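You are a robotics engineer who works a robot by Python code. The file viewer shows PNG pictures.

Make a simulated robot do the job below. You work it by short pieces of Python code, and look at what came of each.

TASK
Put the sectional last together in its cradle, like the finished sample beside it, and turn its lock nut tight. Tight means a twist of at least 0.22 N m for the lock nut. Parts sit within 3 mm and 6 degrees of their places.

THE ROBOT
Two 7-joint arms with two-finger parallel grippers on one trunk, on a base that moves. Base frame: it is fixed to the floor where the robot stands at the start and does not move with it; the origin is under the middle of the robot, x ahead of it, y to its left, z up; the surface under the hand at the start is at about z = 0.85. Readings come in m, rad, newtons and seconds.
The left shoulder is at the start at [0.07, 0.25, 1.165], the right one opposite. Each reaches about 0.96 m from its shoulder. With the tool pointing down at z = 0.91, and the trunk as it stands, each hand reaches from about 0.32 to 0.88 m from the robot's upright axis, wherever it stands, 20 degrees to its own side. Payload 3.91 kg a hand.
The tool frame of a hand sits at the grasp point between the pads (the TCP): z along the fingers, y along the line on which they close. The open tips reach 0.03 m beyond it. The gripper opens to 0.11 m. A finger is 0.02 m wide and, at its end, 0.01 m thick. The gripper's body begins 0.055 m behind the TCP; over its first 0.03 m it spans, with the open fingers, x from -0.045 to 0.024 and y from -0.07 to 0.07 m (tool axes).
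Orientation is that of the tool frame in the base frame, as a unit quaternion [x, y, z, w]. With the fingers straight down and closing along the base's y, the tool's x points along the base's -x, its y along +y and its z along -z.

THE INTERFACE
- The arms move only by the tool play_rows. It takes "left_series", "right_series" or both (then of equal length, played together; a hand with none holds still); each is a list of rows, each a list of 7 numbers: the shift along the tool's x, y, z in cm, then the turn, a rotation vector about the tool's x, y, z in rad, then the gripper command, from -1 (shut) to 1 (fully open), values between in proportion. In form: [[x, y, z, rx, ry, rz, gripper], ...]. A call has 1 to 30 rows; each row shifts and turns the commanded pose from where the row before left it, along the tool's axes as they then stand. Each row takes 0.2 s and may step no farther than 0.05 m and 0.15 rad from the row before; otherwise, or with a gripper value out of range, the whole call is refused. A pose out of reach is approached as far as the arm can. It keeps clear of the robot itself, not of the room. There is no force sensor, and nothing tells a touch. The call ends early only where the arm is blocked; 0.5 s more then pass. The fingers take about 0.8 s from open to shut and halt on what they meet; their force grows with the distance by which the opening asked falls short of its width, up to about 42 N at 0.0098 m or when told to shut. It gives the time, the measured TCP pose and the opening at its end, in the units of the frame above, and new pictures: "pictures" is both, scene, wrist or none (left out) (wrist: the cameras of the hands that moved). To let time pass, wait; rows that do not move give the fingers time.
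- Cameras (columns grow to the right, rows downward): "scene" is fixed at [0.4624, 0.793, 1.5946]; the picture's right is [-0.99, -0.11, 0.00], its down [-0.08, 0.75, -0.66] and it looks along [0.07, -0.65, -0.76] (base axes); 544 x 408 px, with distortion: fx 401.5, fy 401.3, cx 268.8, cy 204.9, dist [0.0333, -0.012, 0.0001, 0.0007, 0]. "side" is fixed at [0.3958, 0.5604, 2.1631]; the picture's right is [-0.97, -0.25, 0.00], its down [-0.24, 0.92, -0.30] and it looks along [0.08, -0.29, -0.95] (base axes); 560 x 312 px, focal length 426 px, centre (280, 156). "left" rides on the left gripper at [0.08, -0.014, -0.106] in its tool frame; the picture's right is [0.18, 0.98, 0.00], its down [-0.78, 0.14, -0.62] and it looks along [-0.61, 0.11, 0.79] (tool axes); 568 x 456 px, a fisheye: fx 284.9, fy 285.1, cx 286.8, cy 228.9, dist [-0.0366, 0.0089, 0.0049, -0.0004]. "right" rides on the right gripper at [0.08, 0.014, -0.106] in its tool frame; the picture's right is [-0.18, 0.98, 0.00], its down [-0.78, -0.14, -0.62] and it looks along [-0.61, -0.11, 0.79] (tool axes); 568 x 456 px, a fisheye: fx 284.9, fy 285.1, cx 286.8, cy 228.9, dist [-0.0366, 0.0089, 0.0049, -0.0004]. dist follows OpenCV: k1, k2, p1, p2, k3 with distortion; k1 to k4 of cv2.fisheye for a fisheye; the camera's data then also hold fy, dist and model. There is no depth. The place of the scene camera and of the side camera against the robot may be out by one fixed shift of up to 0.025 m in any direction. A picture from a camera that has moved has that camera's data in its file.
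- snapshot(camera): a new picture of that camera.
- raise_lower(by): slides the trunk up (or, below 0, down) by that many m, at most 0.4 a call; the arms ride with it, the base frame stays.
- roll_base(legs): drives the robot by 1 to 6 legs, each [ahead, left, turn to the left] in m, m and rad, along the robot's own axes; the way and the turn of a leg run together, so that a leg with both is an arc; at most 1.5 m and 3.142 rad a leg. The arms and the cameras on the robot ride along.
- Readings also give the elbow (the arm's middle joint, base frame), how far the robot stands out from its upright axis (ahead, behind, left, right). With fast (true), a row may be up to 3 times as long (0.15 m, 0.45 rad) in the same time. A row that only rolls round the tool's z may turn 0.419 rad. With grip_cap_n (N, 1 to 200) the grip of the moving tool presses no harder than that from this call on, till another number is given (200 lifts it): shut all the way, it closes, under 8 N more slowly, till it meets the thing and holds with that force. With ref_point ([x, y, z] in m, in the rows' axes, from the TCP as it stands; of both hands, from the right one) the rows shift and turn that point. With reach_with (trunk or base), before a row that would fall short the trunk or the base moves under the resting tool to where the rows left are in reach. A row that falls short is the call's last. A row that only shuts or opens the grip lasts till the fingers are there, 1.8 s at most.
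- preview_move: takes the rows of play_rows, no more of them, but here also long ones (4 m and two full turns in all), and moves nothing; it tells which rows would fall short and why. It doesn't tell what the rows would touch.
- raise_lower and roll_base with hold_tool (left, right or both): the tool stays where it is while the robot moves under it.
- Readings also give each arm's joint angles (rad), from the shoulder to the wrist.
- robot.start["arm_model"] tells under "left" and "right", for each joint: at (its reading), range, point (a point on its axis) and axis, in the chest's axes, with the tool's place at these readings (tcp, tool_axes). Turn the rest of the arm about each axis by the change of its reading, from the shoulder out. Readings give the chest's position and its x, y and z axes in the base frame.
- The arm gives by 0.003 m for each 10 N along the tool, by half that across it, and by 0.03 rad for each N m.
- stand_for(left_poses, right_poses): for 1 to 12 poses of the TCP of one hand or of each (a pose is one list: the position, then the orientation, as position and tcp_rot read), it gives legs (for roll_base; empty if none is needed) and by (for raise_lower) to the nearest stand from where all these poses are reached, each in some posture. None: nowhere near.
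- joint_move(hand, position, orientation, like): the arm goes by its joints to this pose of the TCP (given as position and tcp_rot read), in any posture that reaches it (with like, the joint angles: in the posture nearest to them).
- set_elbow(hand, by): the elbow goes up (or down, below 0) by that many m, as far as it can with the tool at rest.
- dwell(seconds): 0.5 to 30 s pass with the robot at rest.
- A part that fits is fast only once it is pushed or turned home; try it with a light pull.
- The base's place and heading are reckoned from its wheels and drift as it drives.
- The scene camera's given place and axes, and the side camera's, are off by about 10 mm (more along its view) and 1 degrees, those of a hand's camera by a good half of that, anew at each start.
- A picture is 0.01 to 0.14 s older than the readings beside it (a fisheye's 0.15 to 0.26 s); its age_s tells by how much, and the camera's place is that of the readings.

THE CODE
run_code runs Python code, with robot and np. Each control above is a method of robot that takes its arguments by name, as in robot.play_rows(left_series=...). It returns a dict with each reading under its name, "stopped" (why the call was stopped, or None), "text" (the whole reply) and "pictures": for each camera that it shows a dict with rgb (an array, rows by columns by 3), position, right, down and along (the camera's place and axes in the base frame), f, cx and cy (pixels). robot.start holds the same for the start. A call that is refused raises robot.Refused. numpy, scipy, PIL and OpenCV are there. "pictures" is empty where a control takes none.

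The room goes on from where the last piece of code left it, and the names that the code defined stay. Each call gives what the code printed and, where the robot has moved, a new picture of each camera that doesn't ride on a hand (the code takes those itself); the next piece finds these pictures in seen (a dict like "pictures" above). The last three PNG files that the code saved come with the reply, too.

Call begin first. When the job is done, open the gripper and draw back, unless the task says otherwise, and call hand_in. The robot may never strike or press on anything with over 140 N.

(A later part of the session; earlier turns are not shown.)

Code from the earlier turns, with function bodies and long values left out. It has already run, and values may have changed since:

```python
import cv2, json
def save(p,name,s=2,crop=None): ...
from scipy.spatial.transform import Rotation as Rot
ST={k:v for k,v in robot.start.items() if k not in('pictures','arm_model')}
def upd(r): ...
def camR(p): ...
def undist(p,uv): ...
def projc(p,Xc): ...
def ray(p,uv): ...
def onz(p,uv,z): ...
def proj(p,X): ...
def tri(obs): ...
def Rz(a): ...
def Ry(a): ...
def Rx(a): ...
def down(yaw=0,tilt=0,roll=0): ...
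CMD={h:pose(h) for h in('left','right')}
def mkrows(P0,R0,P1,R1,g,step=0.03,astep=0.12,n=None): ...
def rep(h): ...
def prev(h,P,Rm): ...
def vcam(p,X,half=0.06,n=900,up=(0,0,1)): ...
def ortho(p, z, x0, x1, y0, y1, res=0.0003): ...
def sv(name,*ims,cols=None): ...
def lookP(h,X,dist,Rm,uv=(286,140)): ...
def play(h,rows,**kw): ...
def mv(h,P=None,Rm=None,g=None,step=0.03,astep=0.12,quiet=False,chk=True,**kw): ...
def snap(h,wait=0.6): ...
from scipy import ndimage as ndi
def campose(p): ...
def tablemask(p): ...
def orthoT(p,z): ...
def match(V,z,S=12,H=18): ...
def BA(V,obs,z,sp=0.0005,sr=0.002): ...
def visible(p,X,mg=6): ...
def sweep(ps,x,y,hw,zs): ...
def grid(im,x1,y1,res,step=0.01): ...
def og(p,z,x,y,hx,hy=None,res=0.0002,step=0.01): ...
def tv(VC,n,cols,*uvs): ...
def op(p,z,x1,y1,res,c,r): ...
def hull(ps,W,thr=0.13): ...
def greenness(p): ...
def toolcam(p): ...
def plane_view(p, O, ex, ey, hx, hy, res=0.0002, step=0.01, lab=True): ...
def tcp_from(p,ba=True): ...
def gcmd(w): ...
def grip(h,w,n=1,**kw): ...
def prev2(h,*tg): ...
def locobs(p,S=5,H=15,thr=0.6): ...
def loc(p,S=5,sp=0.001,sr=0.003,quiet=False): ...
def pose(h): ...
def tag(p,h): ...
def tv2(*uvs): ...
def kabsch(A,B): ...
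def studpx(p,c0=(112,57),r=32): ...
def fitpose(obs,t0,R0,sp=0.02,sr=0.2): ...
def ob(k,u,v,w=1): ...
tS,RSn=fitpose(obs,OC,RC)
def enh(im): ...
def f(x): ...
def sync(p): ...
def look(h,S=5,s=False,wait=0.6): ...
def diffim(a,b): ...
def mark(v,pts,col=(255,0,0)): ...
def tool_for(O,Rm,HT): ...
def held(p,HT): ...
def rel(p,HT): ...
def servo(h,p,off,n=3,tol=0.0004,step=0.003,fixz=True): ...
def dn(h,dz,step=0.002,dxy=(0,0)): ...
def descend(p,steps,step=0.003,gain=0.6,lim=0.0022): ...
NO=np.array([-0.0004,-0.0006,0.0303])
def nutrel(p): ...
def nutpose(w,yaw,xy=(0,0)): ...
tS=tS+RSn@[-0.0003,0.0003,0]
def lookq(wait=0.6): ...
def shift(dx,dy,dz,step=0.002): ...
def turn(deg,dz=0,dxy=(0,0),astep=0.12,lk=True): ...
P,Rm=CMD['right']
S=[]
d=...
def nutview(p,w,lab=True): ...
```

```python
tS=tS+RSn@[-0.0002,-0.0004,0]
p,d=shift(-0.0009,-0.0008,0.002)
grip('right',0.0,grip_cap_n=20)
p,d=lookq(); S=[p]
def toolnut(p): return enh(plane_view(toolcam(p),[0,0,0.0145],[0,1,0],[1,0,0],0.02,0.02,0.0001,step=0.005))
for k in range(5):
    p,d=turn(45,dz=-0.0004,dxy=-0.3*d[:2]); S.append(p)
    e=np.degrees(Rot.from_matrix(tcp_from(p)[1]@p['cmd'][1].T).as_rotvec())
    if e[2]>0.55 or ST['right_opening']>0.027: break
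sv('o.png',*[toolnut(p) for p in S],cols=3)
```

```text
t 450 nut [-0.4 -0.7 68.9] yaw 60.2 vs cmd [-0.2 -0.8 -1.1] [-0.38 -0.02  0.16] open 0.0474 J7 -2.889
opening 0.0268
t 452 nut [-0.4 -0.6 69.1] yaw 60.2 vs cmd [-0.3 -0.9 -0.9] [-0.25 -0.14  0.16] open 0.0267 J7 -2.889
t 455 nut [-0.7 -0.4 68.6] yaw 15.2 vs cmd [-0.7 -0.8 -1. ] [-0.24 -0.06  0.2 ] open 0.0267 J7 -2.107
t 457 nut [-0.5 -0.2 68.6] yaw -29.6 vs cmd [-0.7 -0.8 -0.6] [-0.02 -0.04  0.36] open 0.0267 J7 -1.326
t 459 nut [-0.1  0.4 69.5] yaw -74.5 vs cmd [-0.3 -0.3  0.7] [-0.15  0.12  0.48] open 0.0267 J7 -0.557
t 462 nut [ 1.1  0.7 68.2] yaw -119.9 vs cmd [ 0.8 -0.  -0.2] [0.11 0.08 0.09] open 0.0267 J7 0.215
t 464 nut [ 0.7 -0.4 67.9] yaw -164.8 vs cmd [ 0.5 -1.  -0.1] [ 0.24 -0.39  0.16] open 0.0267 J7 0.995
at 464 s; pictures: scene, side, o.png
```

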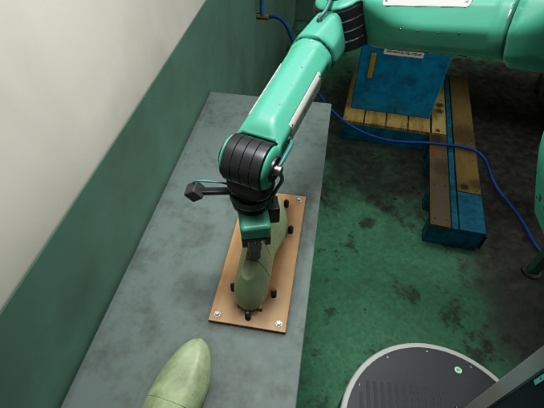

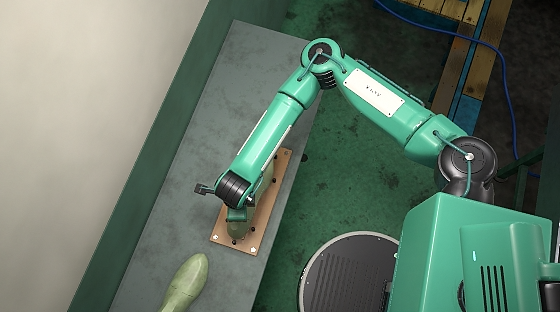

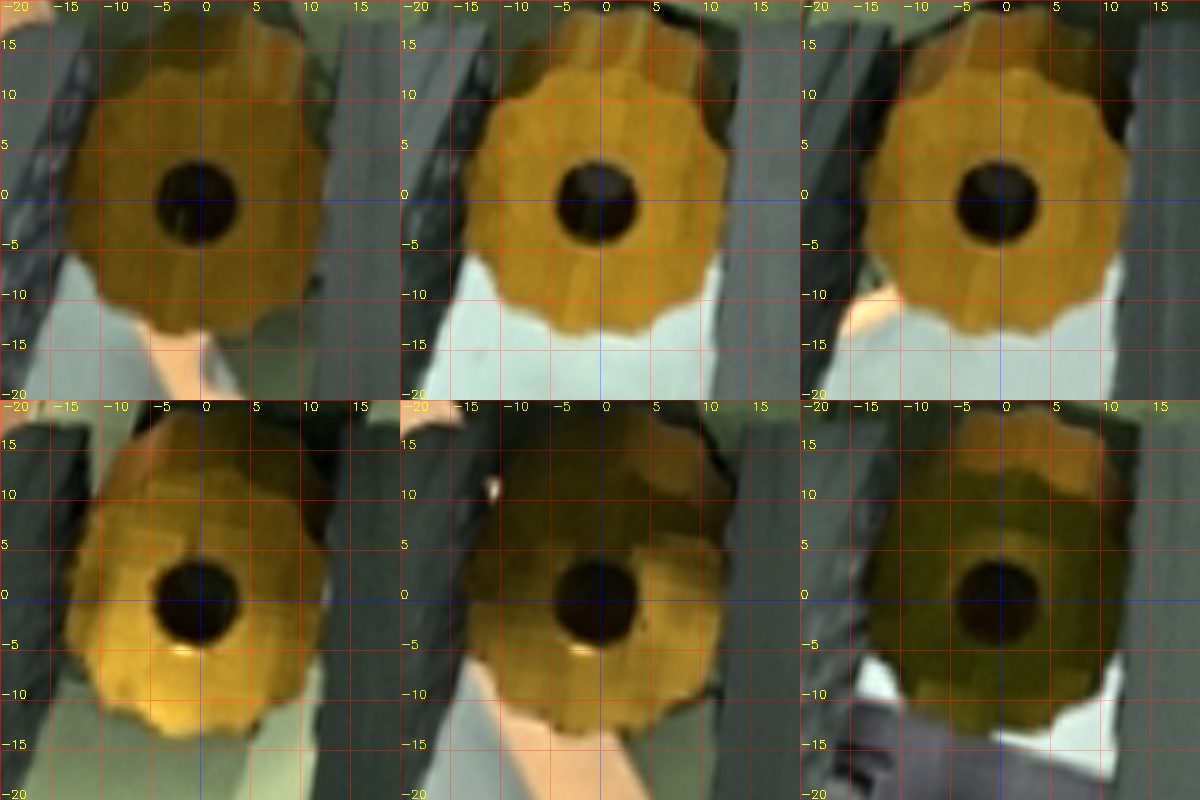

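```python
S=[p]
for k in range(5):
    p,d=turn(21,dz=-0.00015,dxy=-0.3*d[:2],astep=0.08); S.append(p)
    e=np.degrees(Rot.from_matrix(tcp_from(p)[1]@p['cmd'][1].T).as_rotvec())
    if e[2]>0.6 or ST['right_opening']>0.027: break
sv('o.png',*[toolnut(p) for p in S],cols=3)
```

```text
t 466 nut [ 0.6 -0.9 67.8] yaw 174.1 vs cmd [ 0.5 -1.5 -0.1] [ 0.11 -0.49  0.14] open 0.0267 J7 1.356
t 468 nut [ 0.3 -1.5 67.7] yaw 153.1 vs cmd [ 0.3 -2.3 -0. ] [-0.04 -0.57  0.14] open 0.0267 J7 1.719
t 470 nut [ 0.3 -2.1 68. ] yaw 132.2 vs cmd [ 0.5 -3.3  0.5] [-0.18 -0.38  0.25] open 0.0267 J7 2.077
t 472 nut [-0.1 -2.  68. ] yaw 111.3 vs cmd [ 0.2 -3.9  0.6] [-0.07 -0.23  0.26] open 0.0267 J7 2.438
t 474 nut [-0.2 -1.2 67.4] yaw 90.3 vs cmd [ 0.1 -3.5  0.2] [-0.33 -0.16  0.31] open 0.0267 J7 2.793
at 474 s; pictures: scene, side, o.png
```

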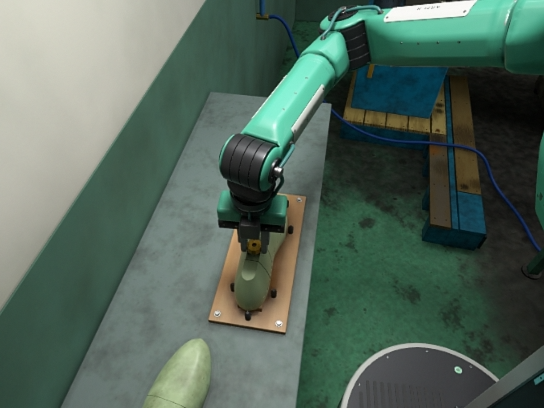

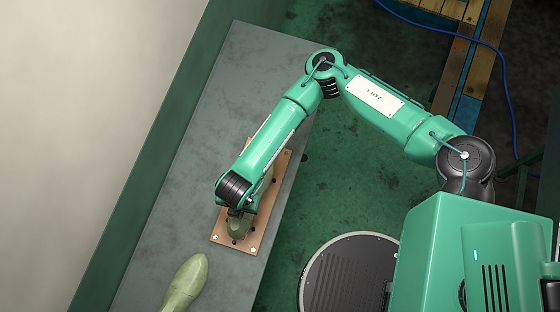

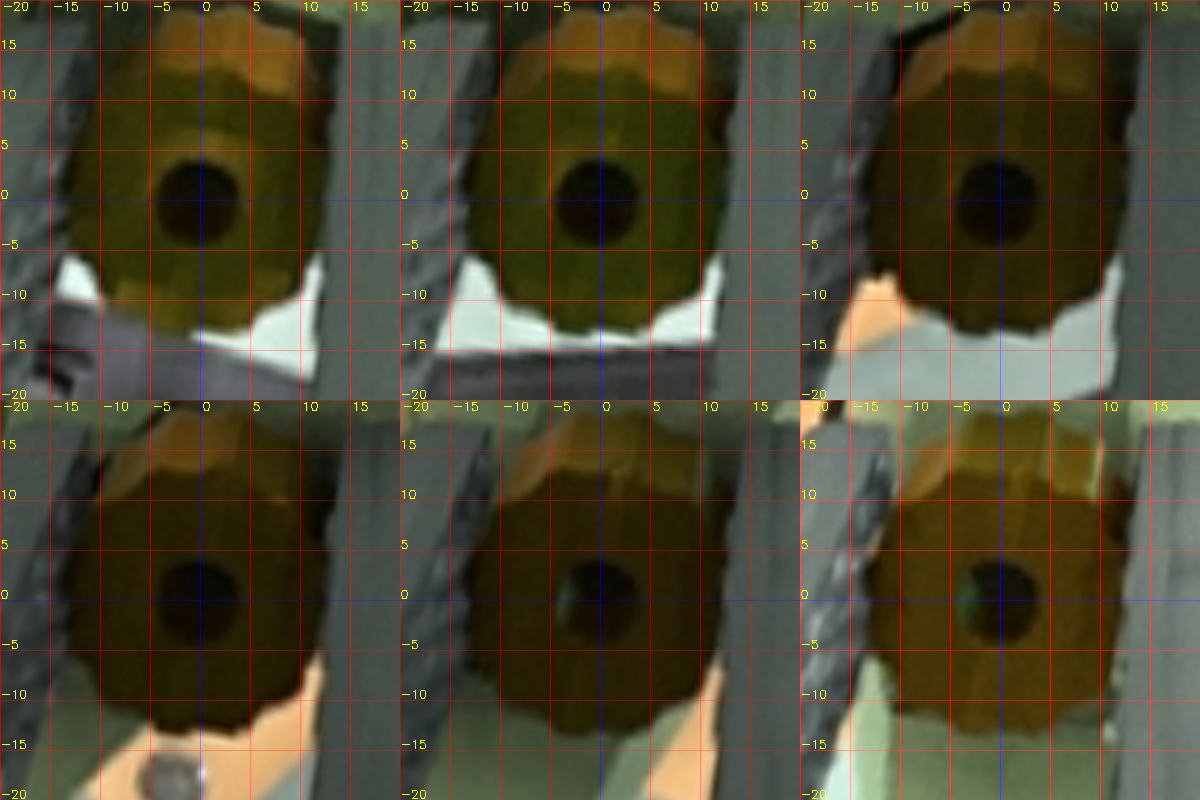

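```python
p,d=shift(0,-0.0025,0.001)
grip('right',0.048)
S=[]
for a in(-90,-90,-75,-75):
    p,d=turn(a,astep=0.14); S.append(p)
def holepx(p,X):
    v=vcam(p,X,0.012,200,up=(0,1,0)); g=cv2.GaussianBlur(v['rgb'][...,0].astype(np.float32),(0,0),2)
    yy,xx=np.mgrid[:200,:200]; rr=np.hypot(xx-99.5,yy-99.5)
    thr=(np.median(g[rr<15])+np.median(g[(rr>55)&(rr<70)]))/2
    l,n=ndi.label((g<thr)&(rr<60)); m=ndi.binary_fill_holes(l==np.bincount(l[(l>0)&(rr<30)]).argmax()); cy,cx=ndi.center_of_mass(m)
    return v,np.array([cx,cy])
def nuttop(S,w=0.082):
    X,e=tri([holepx(p,tS+RSn@[0,0,w]) for p in S]); r=RSn.T@(X-tS); print('nut top',np.round(r*1000,2),np.abs(e).max()); return r
r=nuttop(S)
sv('o.png',*[nutview(p,r[2]) for p in S],cols=2)
```

```text
t 475 nut [-0.1 -1.  67.5] yaw 90.3 vs cmd [ 0.4 -0.9 -0.8] [-0.35 -0.11  0.27] open 0.0267 J7 2.791
opening 0.0476
t 479 nut [-0.3 -1.6 66.2] yaw 179.9 vs cmd [-0.1 -1.5 -2. ] [-0.13 -0.5  -0.13] open 0.0476 J7 1.255
t 483 nut [ 1.1 -1.  66.3] yaw -90.0 vs cmd [ 1.5 -1.1 -1.9] [-0.09 -0.17  0.01] open 0.0476 J7 -0.29
t 486 nut [-0.3 -0.4 66.7] yaw -14.9 vs cmd [ 0.2 -0.3 -1.5] [-0.19 -0.09  0.05] open 0.0476 J7 -1.583
t 489 nut [-1.3  0.  66.2] yaw 60.0 vs cmd [-0.8  0.2 -2. ] [-0.3  -0.06  0.05] open 0.0476 J7 -2.883
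nut top [-0.18  0.15 82.02] 4.3
at 489 s; pictures: scene, side, o.png
```

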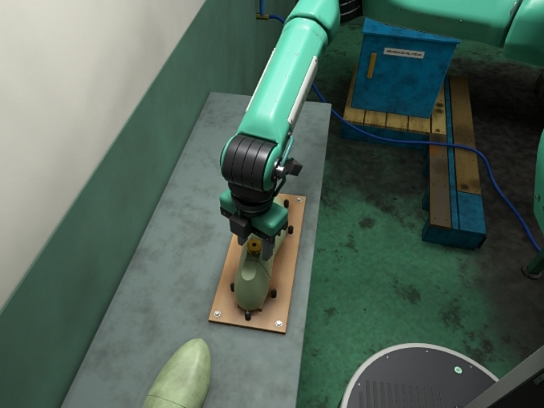

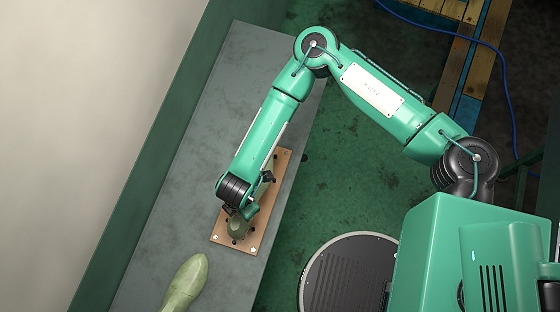

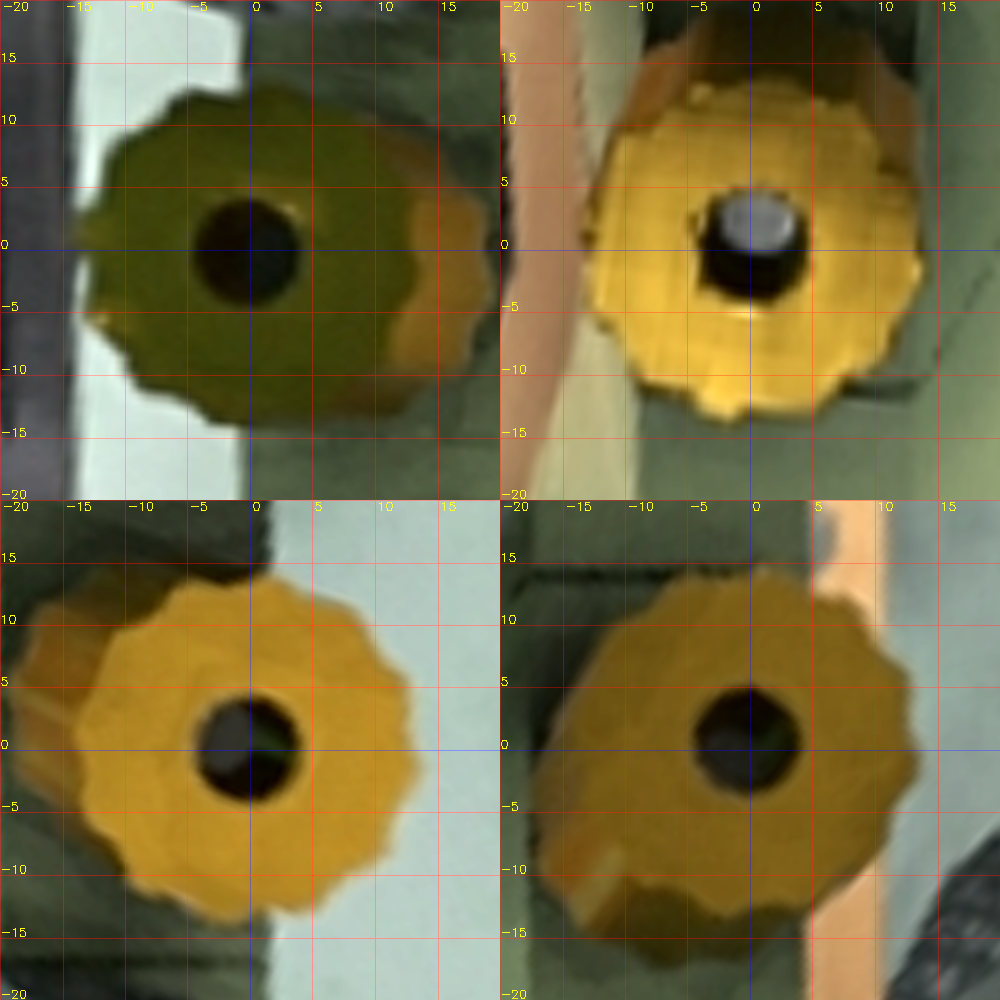

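```python
tS=tS+RSn@[-0.0002,0.0002,0]
p,d=shift(0.0011,0.0002,0.0015)
grip('right',0.0,grip_cap_n=20)
p,d=lookq(); S=[p]
def lag(p): return np.degrees(Rot.from_matrix(tcp_from(p)[1]@p['cmd'][1].T).as_rotvec())[2]
for k in range(8):
    p,d=turn(30,dz=-0.00013,astep=0.09); S.append(p)
    if lag(p)>0.6 or ST['right_opening']>0.027: break
sv('o.png',*[toolnut(p) for p in S],cols=3)
```

```text
t 490 nut [ 0.2 -0.3 68.7] yaw 60.0 vs cmd [-0.6 -0.1 -1. ] [-0.31 -0.08  0.01] open 0.0476 J7 -2.885
opening 0.0266
t 492 nut [-0.2 -0.  69. ] yaw 60.1 vs cmd [-0.9  0.2 -0.8] [-0.4  -0.05  0.06] open 0.0266 J7 -2.885
t 495 nut [ 0.1 -0.2 68.4] yaw 30.3 vs cmd [-0.6  0.  -1.2] [-0.35 -0.02  0.28] open 0.0266 J7 -2.37
t 497 nut [ 0.3 -1.3 68.2] yaw 0.2 vs cmd [-0.4 -1.2 -1.2] [-0.14  0.06  0.15] open 0.0266 J7 -1.854
t 499 nut [ 0.4 -1.6 68.2] yaw -29.6 vs cmd [-0.5 -1.5 -1.2] [-0.12 -0.16  0.45] open 0.0266 J7 -1.33
t 501 nut [ 0.1 -1.7 69.2] yaw -59.6 vs cmd [-0.7 -1.6 -0.1] [-0.12  0.06  0.43] open 0.0266 J7 -0.817
t 503 nut [ 0.6 -1.6 68.3] yaw -89.8 vs cmd [-0.1 -1.5 -0.8] [-0.18  0.11  0.18] open 0.0266 J7 -0.297
t 506 nut [ 0.8 -1.7 67.9] yaw -119.7 vs cmd [ 0.  -1.6 -1.1] [-0.11  0.08  0.28] open 0.0266 J7 0.218
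t 508 nut [ 0.4 -2.2 67.8] yaw -149.8 vs cmd [-0.6 -2.2 -1. ] [ 0.06 -0.24  0.19] open 0.0266 J7 0.737
t 510 nut [ 0.1 -2.5 67.5] yaw -180.0 vs cmd [-0.8 -2.4 -1.2] [-0.06 -0.24  0.04] open 0.0266 J7 1.257
at 510 s; pictures: scene, side, o.png
```

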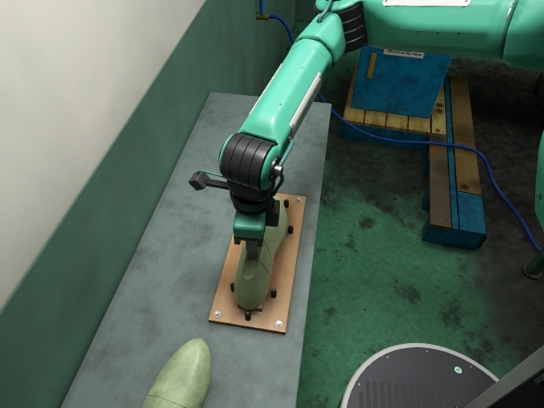

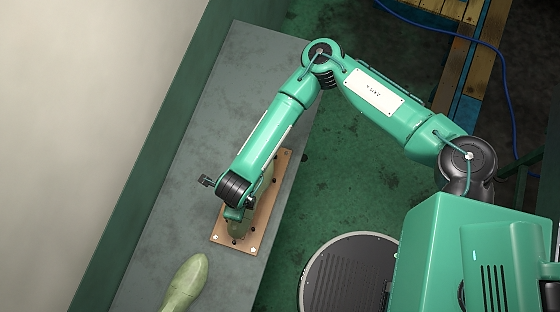

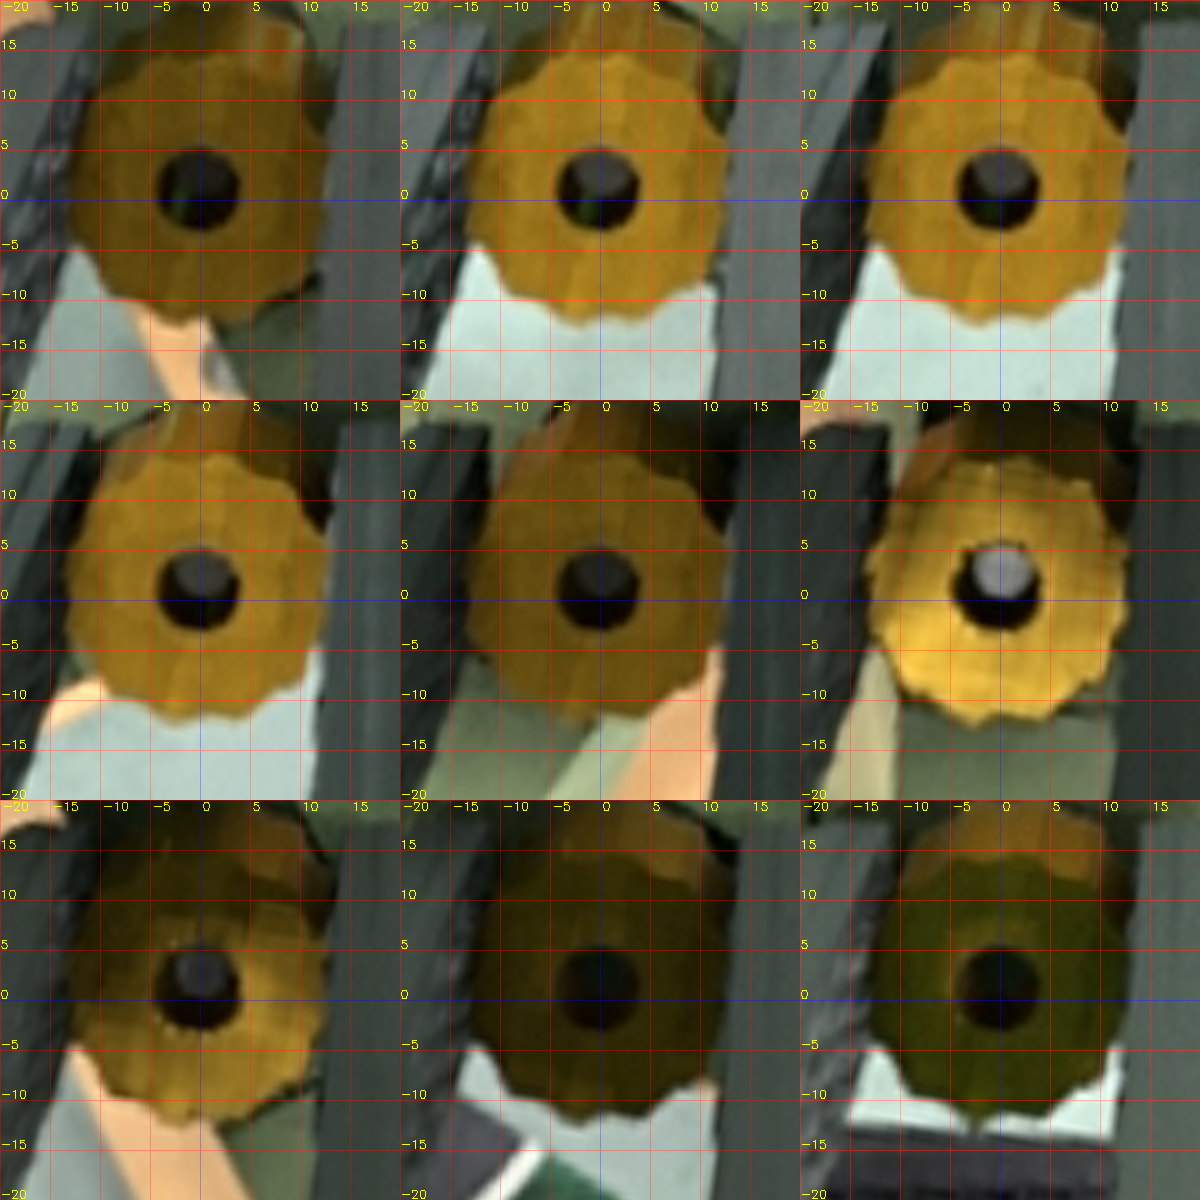

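```python
S=[p]
for k in range(4):
    p,d=turn(22.5,dz=-0.0001,astep=0.07,dxy=(0,0.0003)); S.append(p)
    if lag(p)>0.6 or ST['right_opening']>0.027: break
sv('o.png',*[toolnut(p) for p in S],cols=3)
```

```text
t 512 nut [ 0.  -2.9 67.6] yaw 157.7 vs cmd [-1.1 -3.1 -1. ] [-0.09 -0.47  0.17] open 0.0266 J7 1.642
t 515 nut [ 0.5 -3.5 68. ] yaw 135.3 vs cmd [-0.6 -3.9 -0.5] [-0.28 -0.16  0.31] open 0.0266 J7 2.028
t 517 nut [-0.1 -3.1 67.7] yaw 112.8 vs cmd [-1.1 -3.9 -0.7] [-0.23 -0.18  0.32] open 0.0266 J7 2.416
t 519 nut [-0.1 -2.7 67.6] yaw 90.3 vs cmd [-1.1 -3.9 -0.7] [-0.03 -0.14  0.34] open 0.0266 J7 2.798
at 519 s; pictures: scene, side, o.png
```

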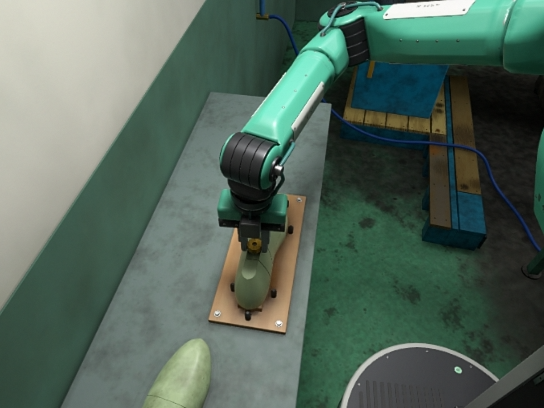

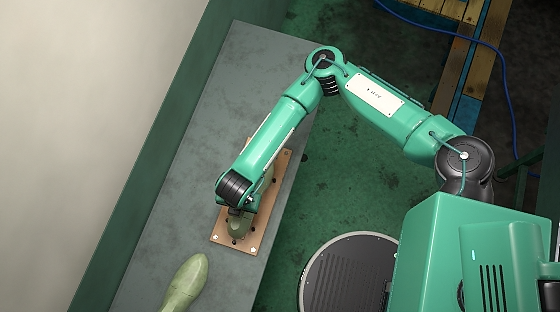

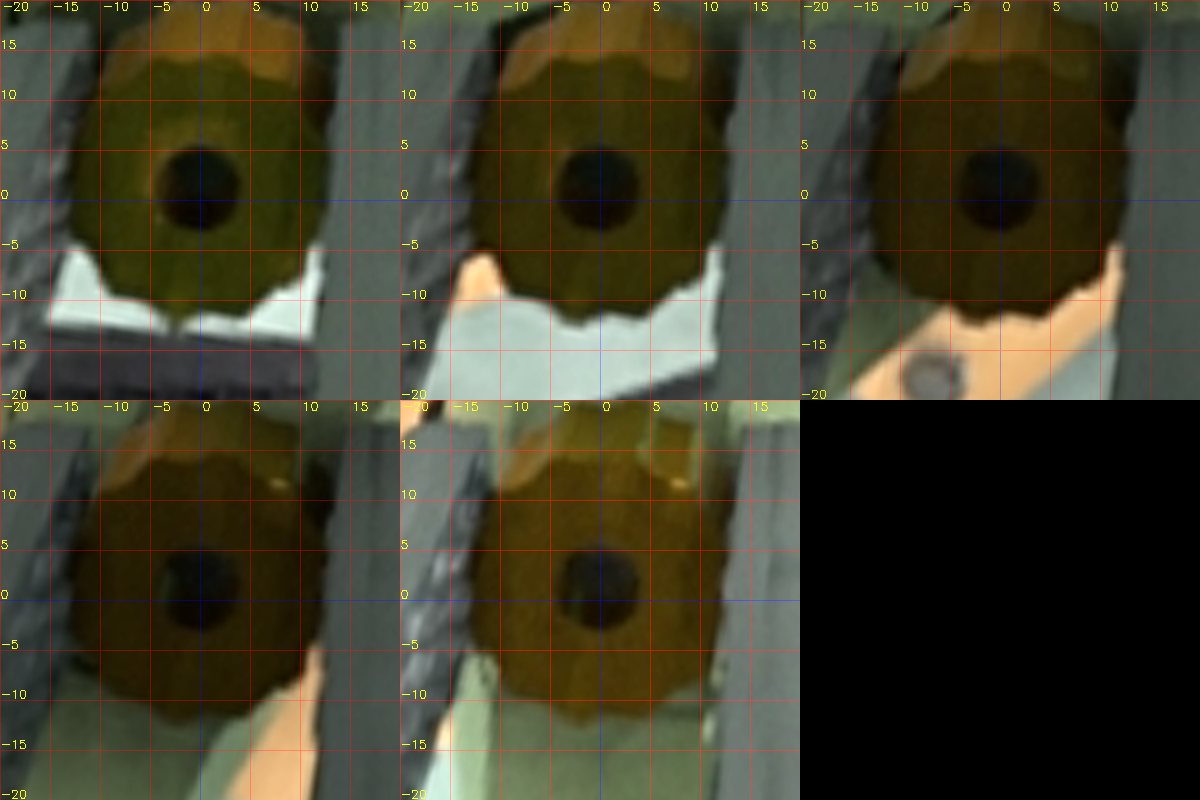

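```python
grip('right',0.048)
p,d=lookq(); S=[p]
for a in(-90,-90,-75,-75):
    p,d=turn(a,astep=0.14); S.append(p)
r=nuttop(S)
sv('o.png',*[nutview(p,r[2]) for p in S],cols=3)
sv('v.png',*[enh(vcam(p,tS+[0,0,0.068],0.035,600)['rgb']) for p in (S[1],S[3])])
```

```text
opening 0.0476
t 521 nut [-0.6 -2.1 68.2] yaw 90.4 vs cmd [-1.6 -3.3 -0.1] [-0.   -0.11  0.37] open 0.0476 J7 2.798
t 524 nut [-0.8 -1.7 68.6] yaw -179.9 vs cmd [-1.9 -2.8  0.3] [-0.06 -0.42  0.15] open 0.0476 J7 1.264
t 527 nut [ 1.   0.2 68. ] yaw -89.7 vs cmd [ 0.1 -1.1 -0.3] [ 0.08 -0.17  0.26] open 0.0476 J7 -0.29
t 530 nut [-0.8  0.2 67.9] yaw -14.8 vs cmd [-1.7 -0.8 -0.4] [-0.09 -0.32  0.23] open 0.0476 J7 -1.578
t 533 nut [-0.3 -0.4 68.1] yaw 60.1 vs cmd [-1.3 -1.4 -0.2] [-0.36 -0.39  0.14] open 0.0476 J7 -2.88
nut top [ 0.06 -1.59 79.8 ] 10.3
at 533 s; pictures: scene, side, o.png, v.png
```

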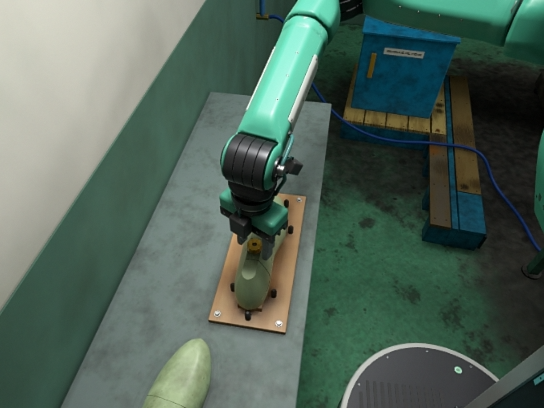

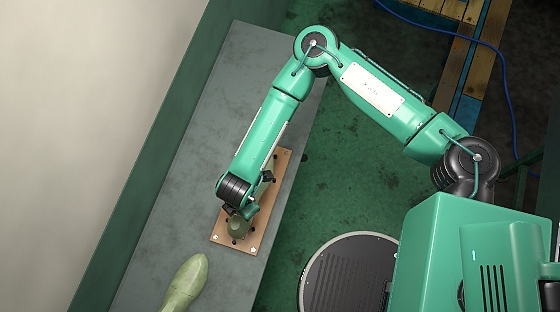

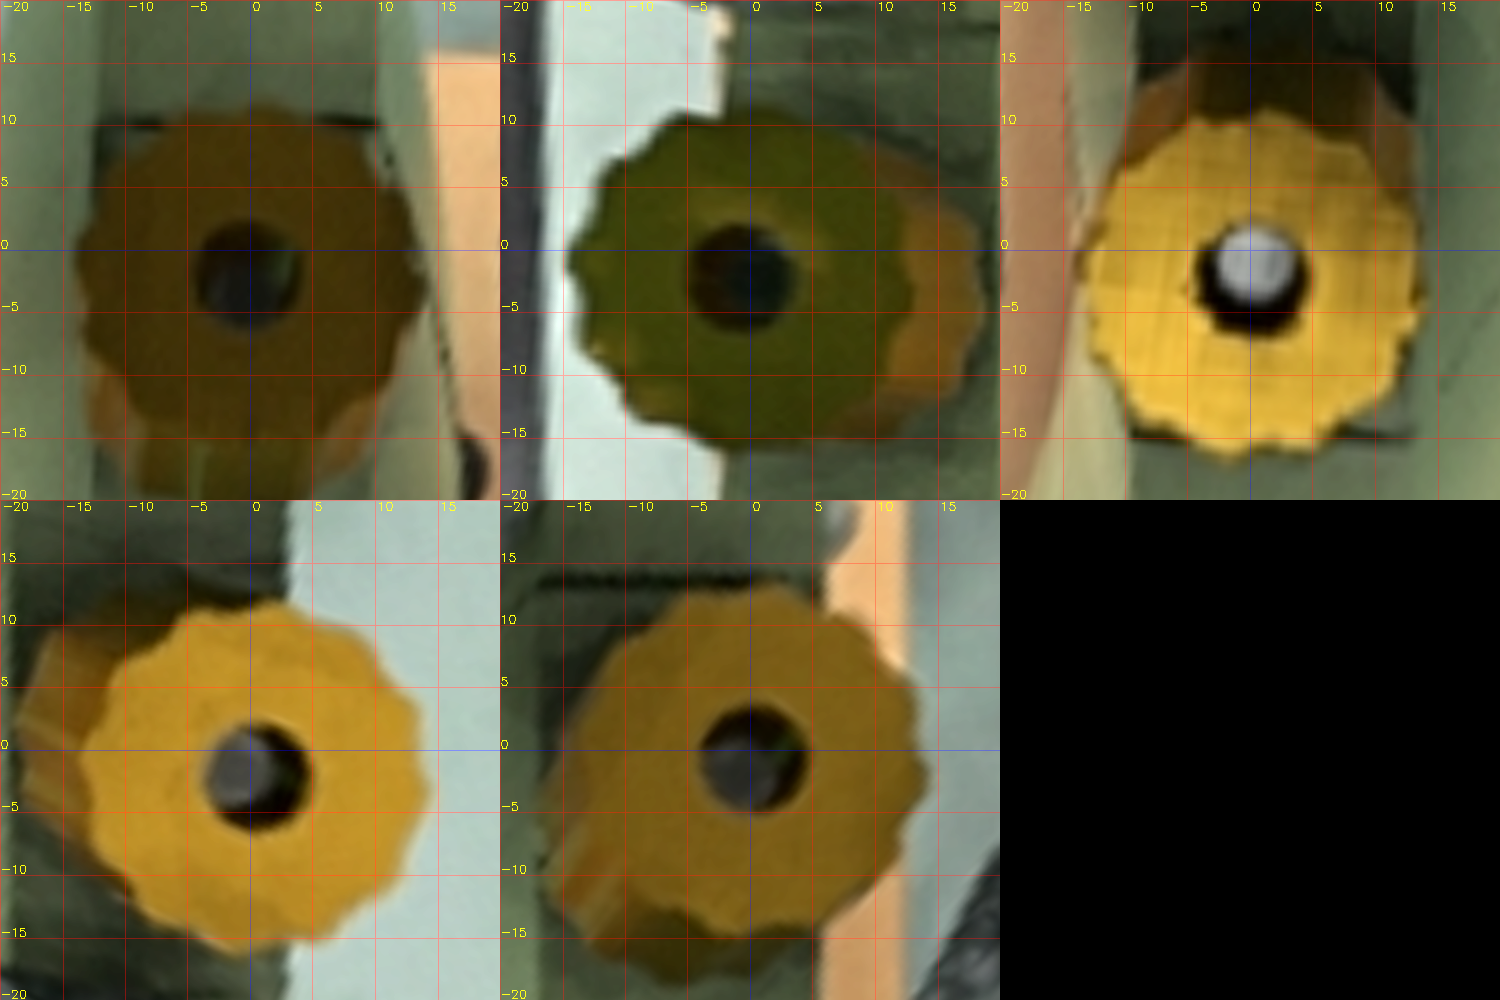

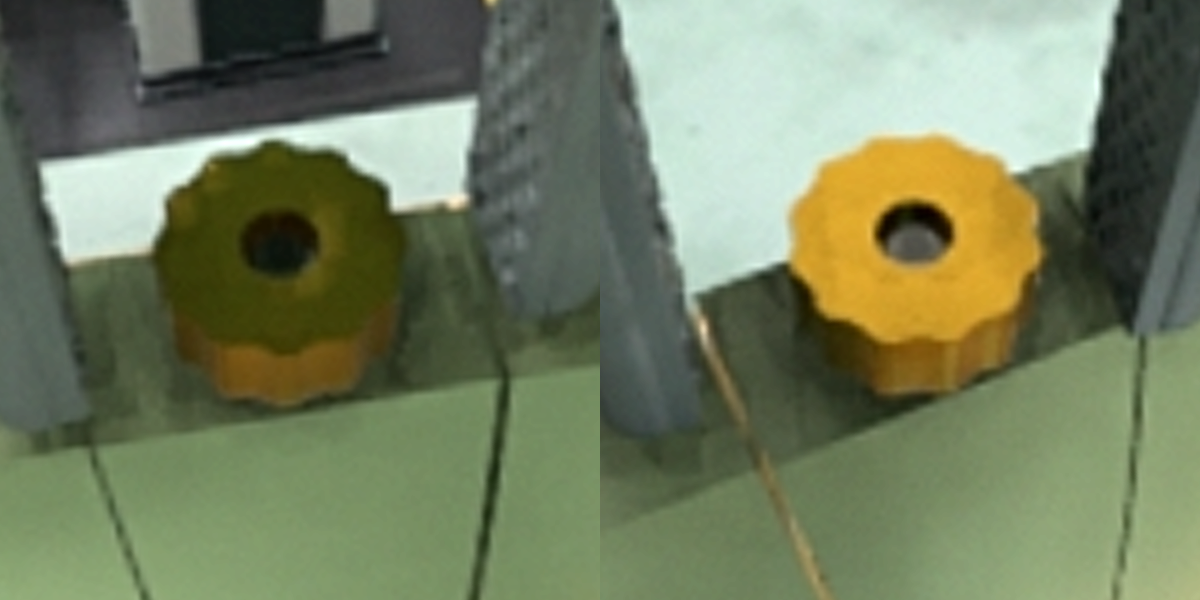

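```python
tS=tS+RSn@[0,-0.0019,0]
p,d=turn(60,astep=0.14)
p,d=shift(-d[0],-d[1],0.0675-d[2])
if np.abs(d[:2]).max()>0.0006: p,d=shift(-0.6*d[0],-0.6*d[1],0)
grip('right',0.0,grip_cap_n=20)
p,d=lookq(); S=[p]
for k in range(8):
    p,d=turn(20,dz=-0.00008,astep=0.07); S.append(p)
    if lag(p)>0.62 or ST['right_opening']>0.027: break
sv('o.png',*[toolnut(p) for p in S],cols=3)
```

```text
t 536 nut [-0.2  1.9 66.7] yaw 0.2 vs cmd [-1.1 -1.2 -1.6] [ 0.03 -0.25  0.19] open 0.0476 J7 -1.843
t 537 nut [ 0.3  0.6 68. ] yaw 0.2 vs cmd [-0.8 -0.6 -1.1] [ 0.02 -0.23  0.22] open 0.0476 J7 -1.847
t 538 nut [ 0.2  0.7 68. ] yaw 0.2 vs cmd [-0.7 -0.1 -1.1] [ 0.02 -0.21  0.24] open 0.0476 J7 -1.847
opening 0.0264
t 540 nut [ 0.1  0.2 67.5] yaw 0.3 vs cmd [-0.9 -0.6 -1.6] [-0.18 -0.36  0.28] open 0.0265 J7 -1.845
t 542 nut [ 0.6 -0.1 67.5] yaw -19.5 vs cmd [-0.3 -0.9 -1.5] [-0.13 -0.11  0.47] open 0.0265 J7 -1.504
t 545 nut [ 0.6 -1.2 67.7] yaw -39.5 vs cmd [-0.3 -2.  -1.2] [-0.08 -0.03  0.5 ] open 0.0265 J7 -1.161
t 547 nut [ 0.4 -1.9 68.9] yaw -59.7 vs cmd [-0.5 -2.7  0.1] [0.02 0.06 0.27] open 0.0265 J7 -0.813
t 549 nut [ 0.4 -2.1 68.9] yaw -79.8 vs cmd [-0.6 -3.   0.2] [ 0.11 -0.05  0.17] open 0.0265 J7 -0.463
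t 550 nut [ 0.7 -1.8 68.8] yaw -99.7 vs cmd [-0.1 -2.6  0.1] [0.1  0.12 0.33] open 0.0265 J7 -0.126
t 552 nut [ 0.8 -1.5 67.9] yaw -119.7 vs cmd [-0.1 -2.3 -0.7] [-0.11  0.    0.28] open 0.0265 J7 0.222
t 554 nut [ 0.1 -1.9 68.4] yaw -139.7 vs cmd [-0.8 -2.6 -0.1] [-0.02 -0.07  0.34] open 0.0265 J7 0.565
t 556 nut [-0.3 -1.1 67.9] yaw -159.4 vs cmd [-1.2 -2.  -0.5] [ 0.2  -0.17  0.61] open 0.0265 J7 0.904
at 556 s; pictures: scene, side, o.png
```

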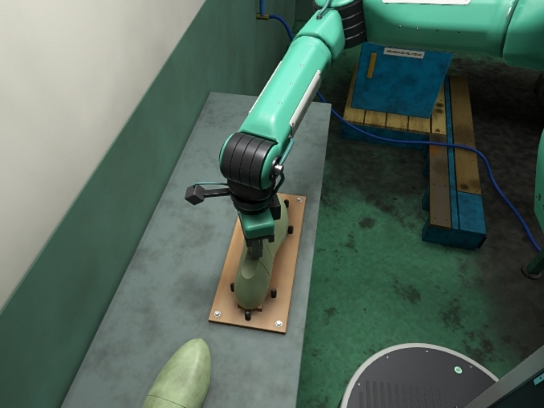

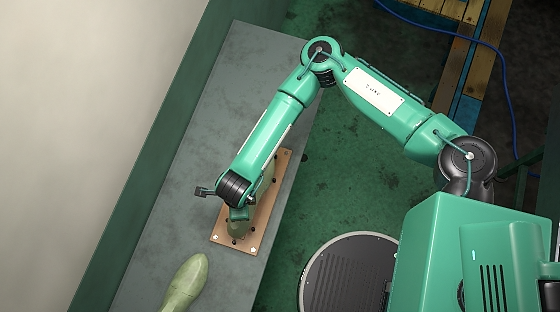

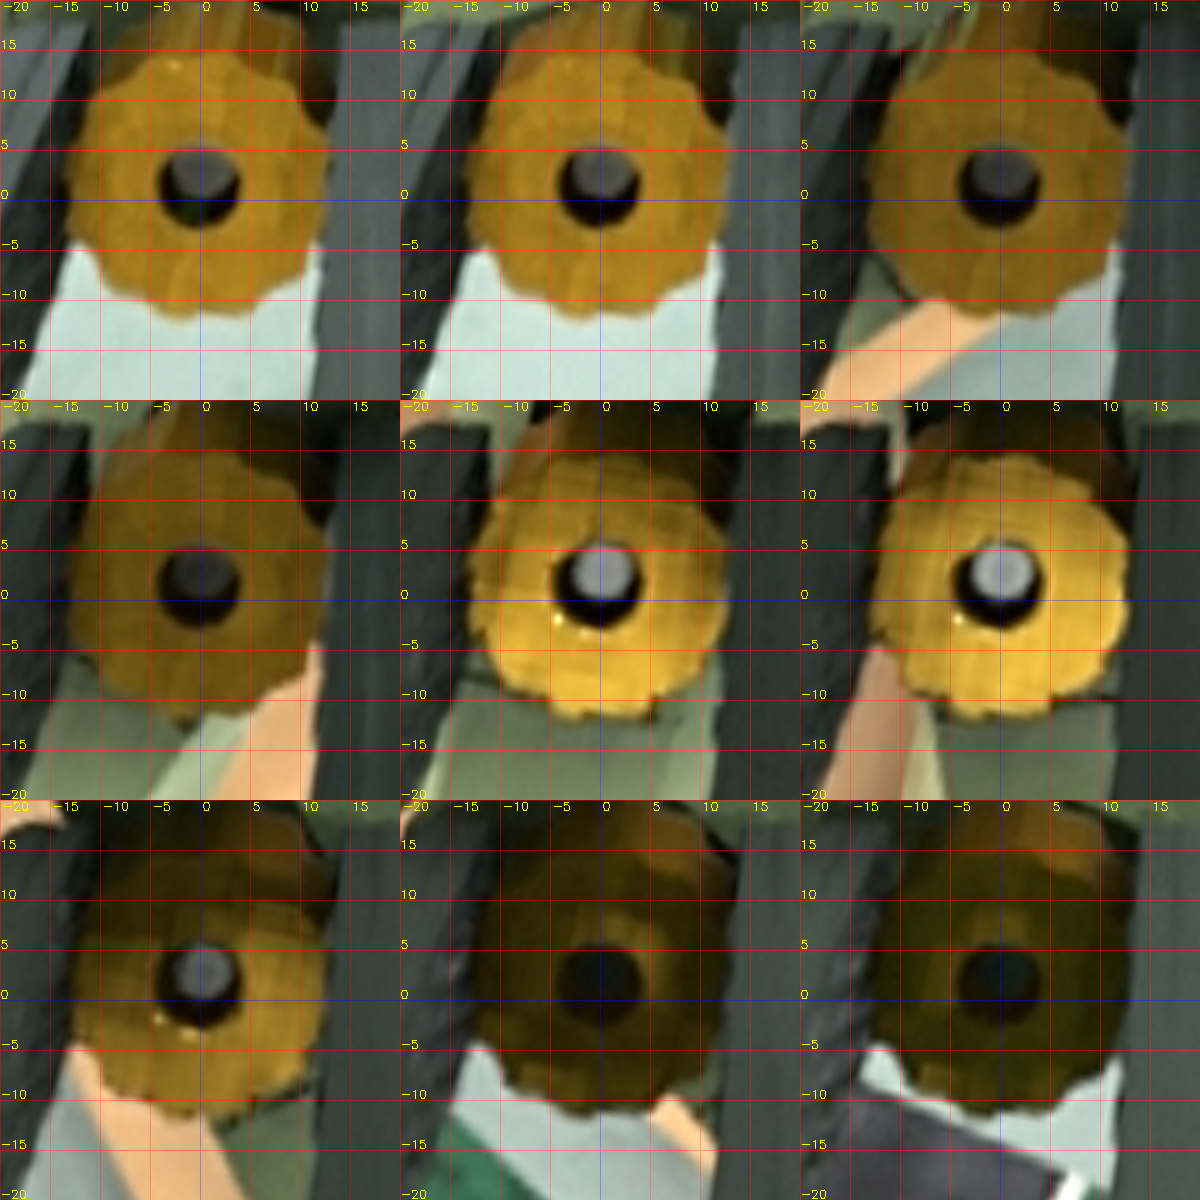

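```python
S=[p]
for k in range(5):
    p,d=turn(6,astep=0.035); S.append(p)
    if lag(p)>1.3 or ST['right_opening']>0.0272: break
sv('o.png',*[toolnut(p) for p in S],cols=3)
```

```text
t 558 nut [-0.4 -1.5 68.4] yaw -165.5 vs cmd [-1.4 -2.3 -0.1] [ 0.19 -0.3   0.53] open 0.0265 J7 1.011
t 560 nut [ 0.1 -0.7 67.9] yaw -171.5 vs cmd [-0.8 -1.5 -0.6] [ 0.   -0.09  0.51] open 0.0265 J7 1.11
t 561 nut [-0.3 -0.6 67.5] yaw -177.5 vs cmd [-1.3 -1.3 -0.9] [-0.06 -0.33  0.47] open 0.0265 J7 1.22
t 563 nut [-0.3 -1.5 68.6] yaw 176.5 vs cmd [-1.4 -2.4  0.2] [ 0.23 -0.32  0.47] open 0.0266 J7 1.319
t 564 nut [ 0.  -1.3 68.8] yaw 170.6 vs cmd [-1.1 -2.1  0.3] [ 0.06 -0.45  0.65] open 0.0271 J7 1.421
at 564 s; pictures: scene, side, o.png
```

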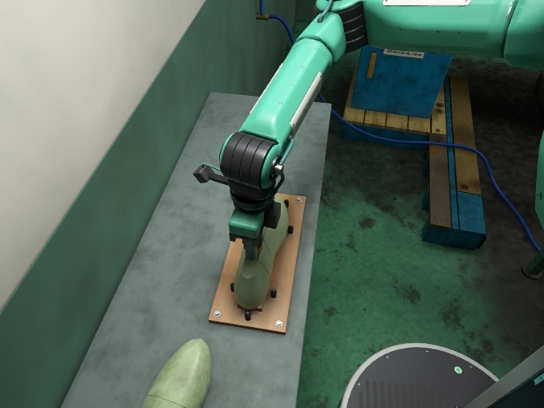

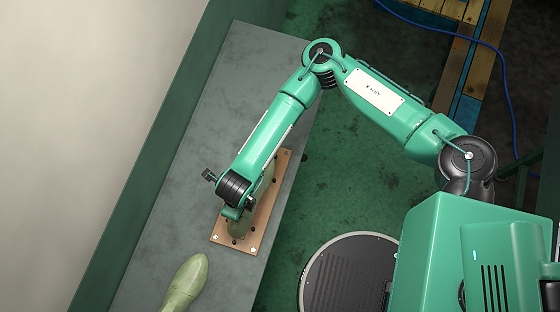

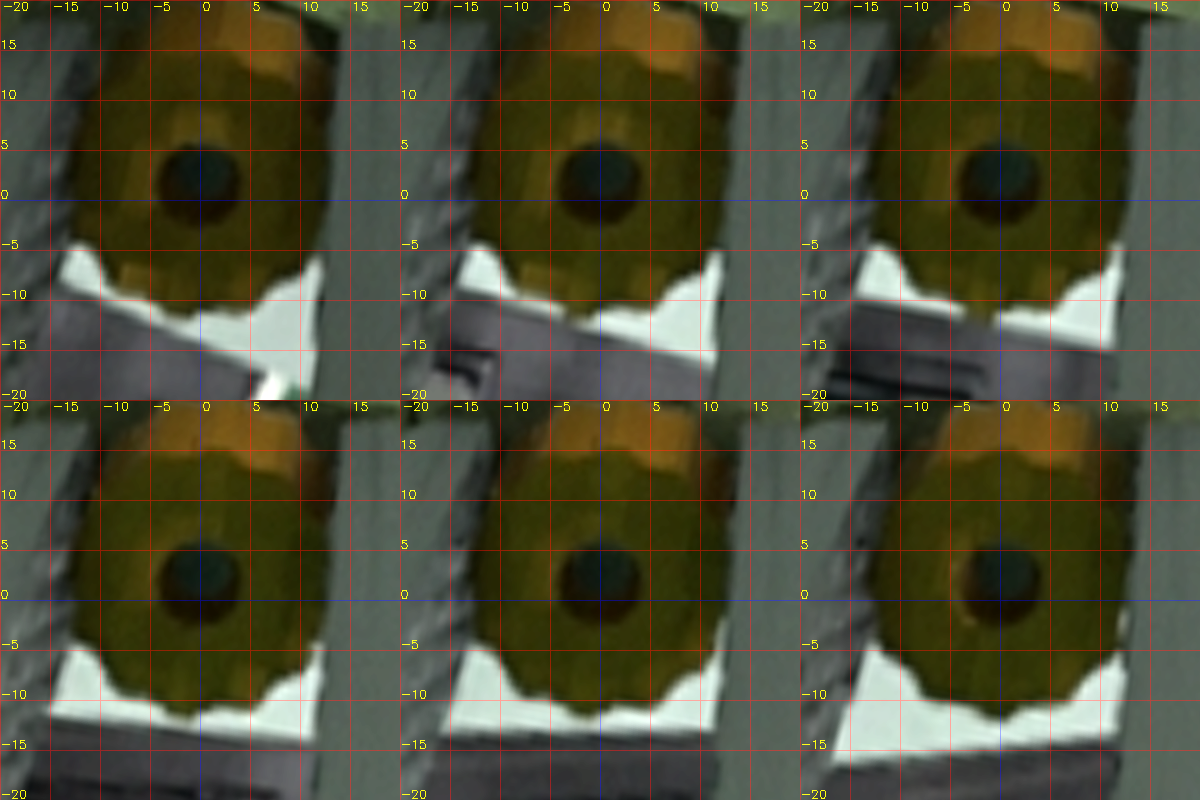

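```python
grip('right',0.048)
p,d=lookq(); S=[p]
for a in(-90,-62):
    p,d=turn(a,astep=0.14); S.append(p)
p,d=turn(10,astep=0.05); S.append(p)
r=nuttop(S)
sv('o.png',*[nutview(p,0.080) for p in S],cols=2)
```

```text
opening 0.048
t 566 nut [-0.5 -1.2 69.2] yaw 170.1 vs cmd [-1.6 -2.   0.7] [ 0.01 -0.41  0.12] open 0.048 J7 1.429
t 569 nut [ 0.6  0.8 68.3] yaw -100.1 vs cmd [-0.2  0.  -0.1] [-0.16 -0.1  -0.06] open 0.048 J7 -0.112
t 572 nut [ 0.2  1.2 67.4] yaw -37.6 vs cmd [-0.6  0.3 -1. ] [0.07 0.04 0.44] open 0.048 J7 -1.19
t 574 nut [ 0.1  1.1 69. ] yaw -47.7 vs cmd [-0.7  0.3  0.5] [-0.15 -0.05  0.3 ] open 0.048 J7 -1.012
nut top [ 0.   -0.7  80.06] 4.3
at 573 s; pictures: scene, side, o.png
```

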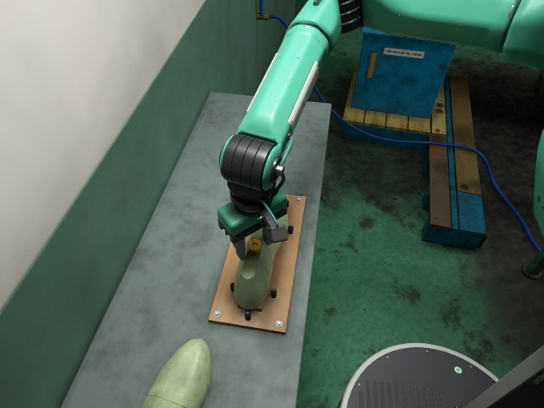

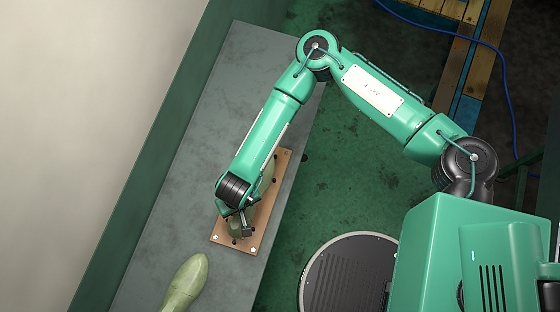

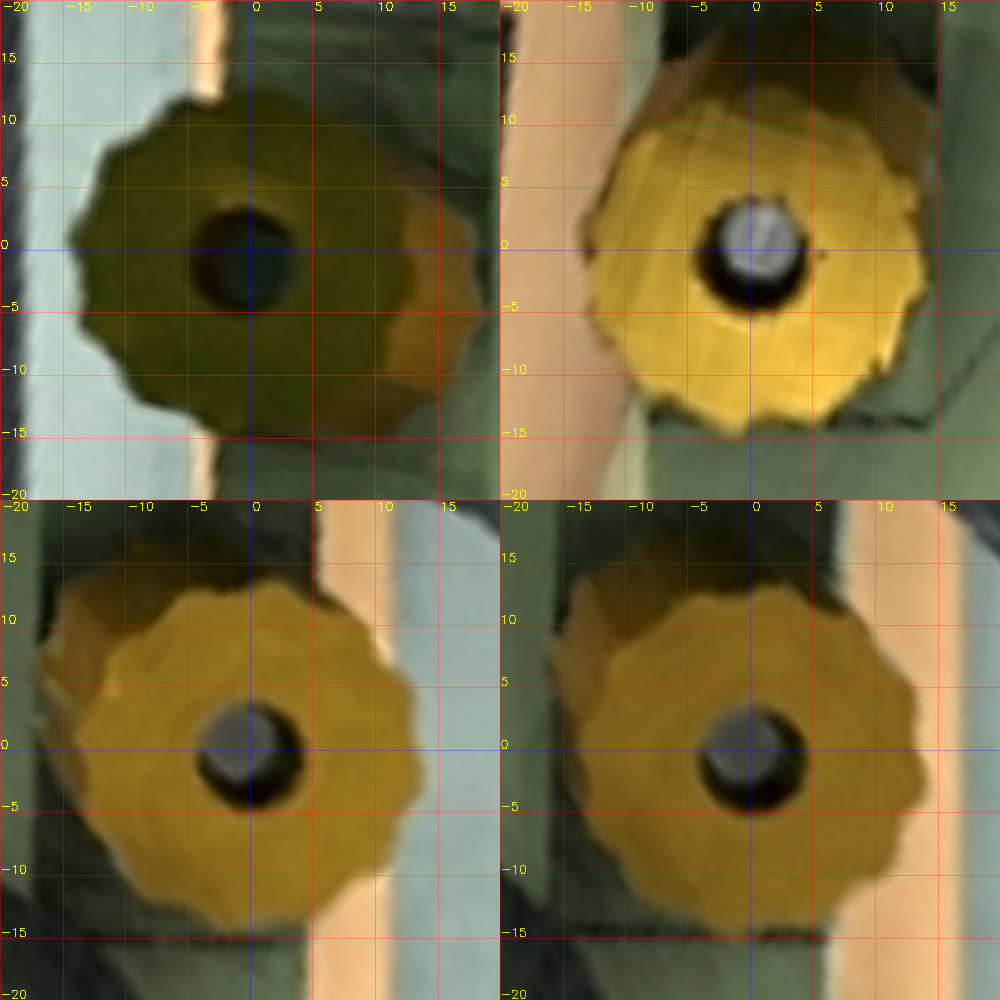

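```python
tS=tS+RSn@[0,-0.0007,0]
p,d=turn(8.4,dz=-0.002,dxy=(0,-0.0014),astep=0.04)
if np.abs(d[:2]).max()>0.0006: p,d=shift(-0.7*d[0],-0.7*d[1],0)
grip('right',0.0,grip_cap_n=200)
p,d=lookq(); S=[p]; o0=ST['right_opening']
for k in range(8):
    p,d=turn(5,astep=0.03); S.append(p)
    if lag(p)>1.5 or ST['right_opening']>o0+0.0005: break
sv('o.png',*[toolnut(p) for p in S],cols=3)
```

```text
t 575 nut [-0.1  1.  67.4] yaw -56.2 vs cmd [-0.9  0.9  1. ] [-0.   -0.01  0.2 ] open 0.048 J7 -0.869
t 576 nut [-0.9  0.8 67.9] yaw -56.2 vs cmd [-1.7  1.4  1.5] [-0.05  0.04  0.2 ] open 0.048 J7 -0.869
opening 0.0263
t 578 nut [-0.4  0.1 66.8] yaw -56.2 vs cmd [-1.2  0.7  0.3] [-0.02  0.13  0.18] open 0.0263 J7 -0.871
t 579 nut [-0.2 -0.3 66.2] yaw -60.8 vs cmd [-1.1  0.4 -0.2] [-0.16 -0.17  0.59] open 0.0262 J7 -0.785
t 580 nut [ 0.  -0.4 66.4] yaw -65.7 vs cmd [-0.8  0.1 -0.1] [0.16 0.05 0.68] open 0.0262 J7 -0.707
t 582 nut [ 0.  -0.3 66.6] yaw -70.8 vs cmd [-0.8  0.3  0.2] [0.1  0.12 0.64] open 0.0262 J7 -0.621
t 583 nut [-0.  -0.5 66.4] yaw -75.5 vs cmd [-0.9  0.1 -0. ] [0.07 0.01 0.87] open 0.0262 J7 -0.538
t 585 nut [-0.  -0.5 66.4] yaw -80.7 vs cmd [-0.9  0.1 -0.1] [0.02 0.   0.66] open 0.0262 J7 -0.447
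t 587 nut [ 0.2 -0.4 66.5] yaw -85.8 vs cmd [-0.7  0.2  0. ] [0.01 0.01 0.64] open 0.0262 J7 -0.361
t 588 nut [ 0.4 -0.7 65.8] yaw -90.9 vs cmd [-0.5 -0.1 -0.7] [-0.02 -0.13  0.49] open 0.0262 J7 -0.272
t 590 nut [ 0.3 -0.7 66.1] yaw -95.9 vs cmd [-0.6 -0.1 -0.3] [-0.06 -0.18  0.52] open 0.0263 J7 -0.185
at 590 s; pictures: scene, side, o.png
```

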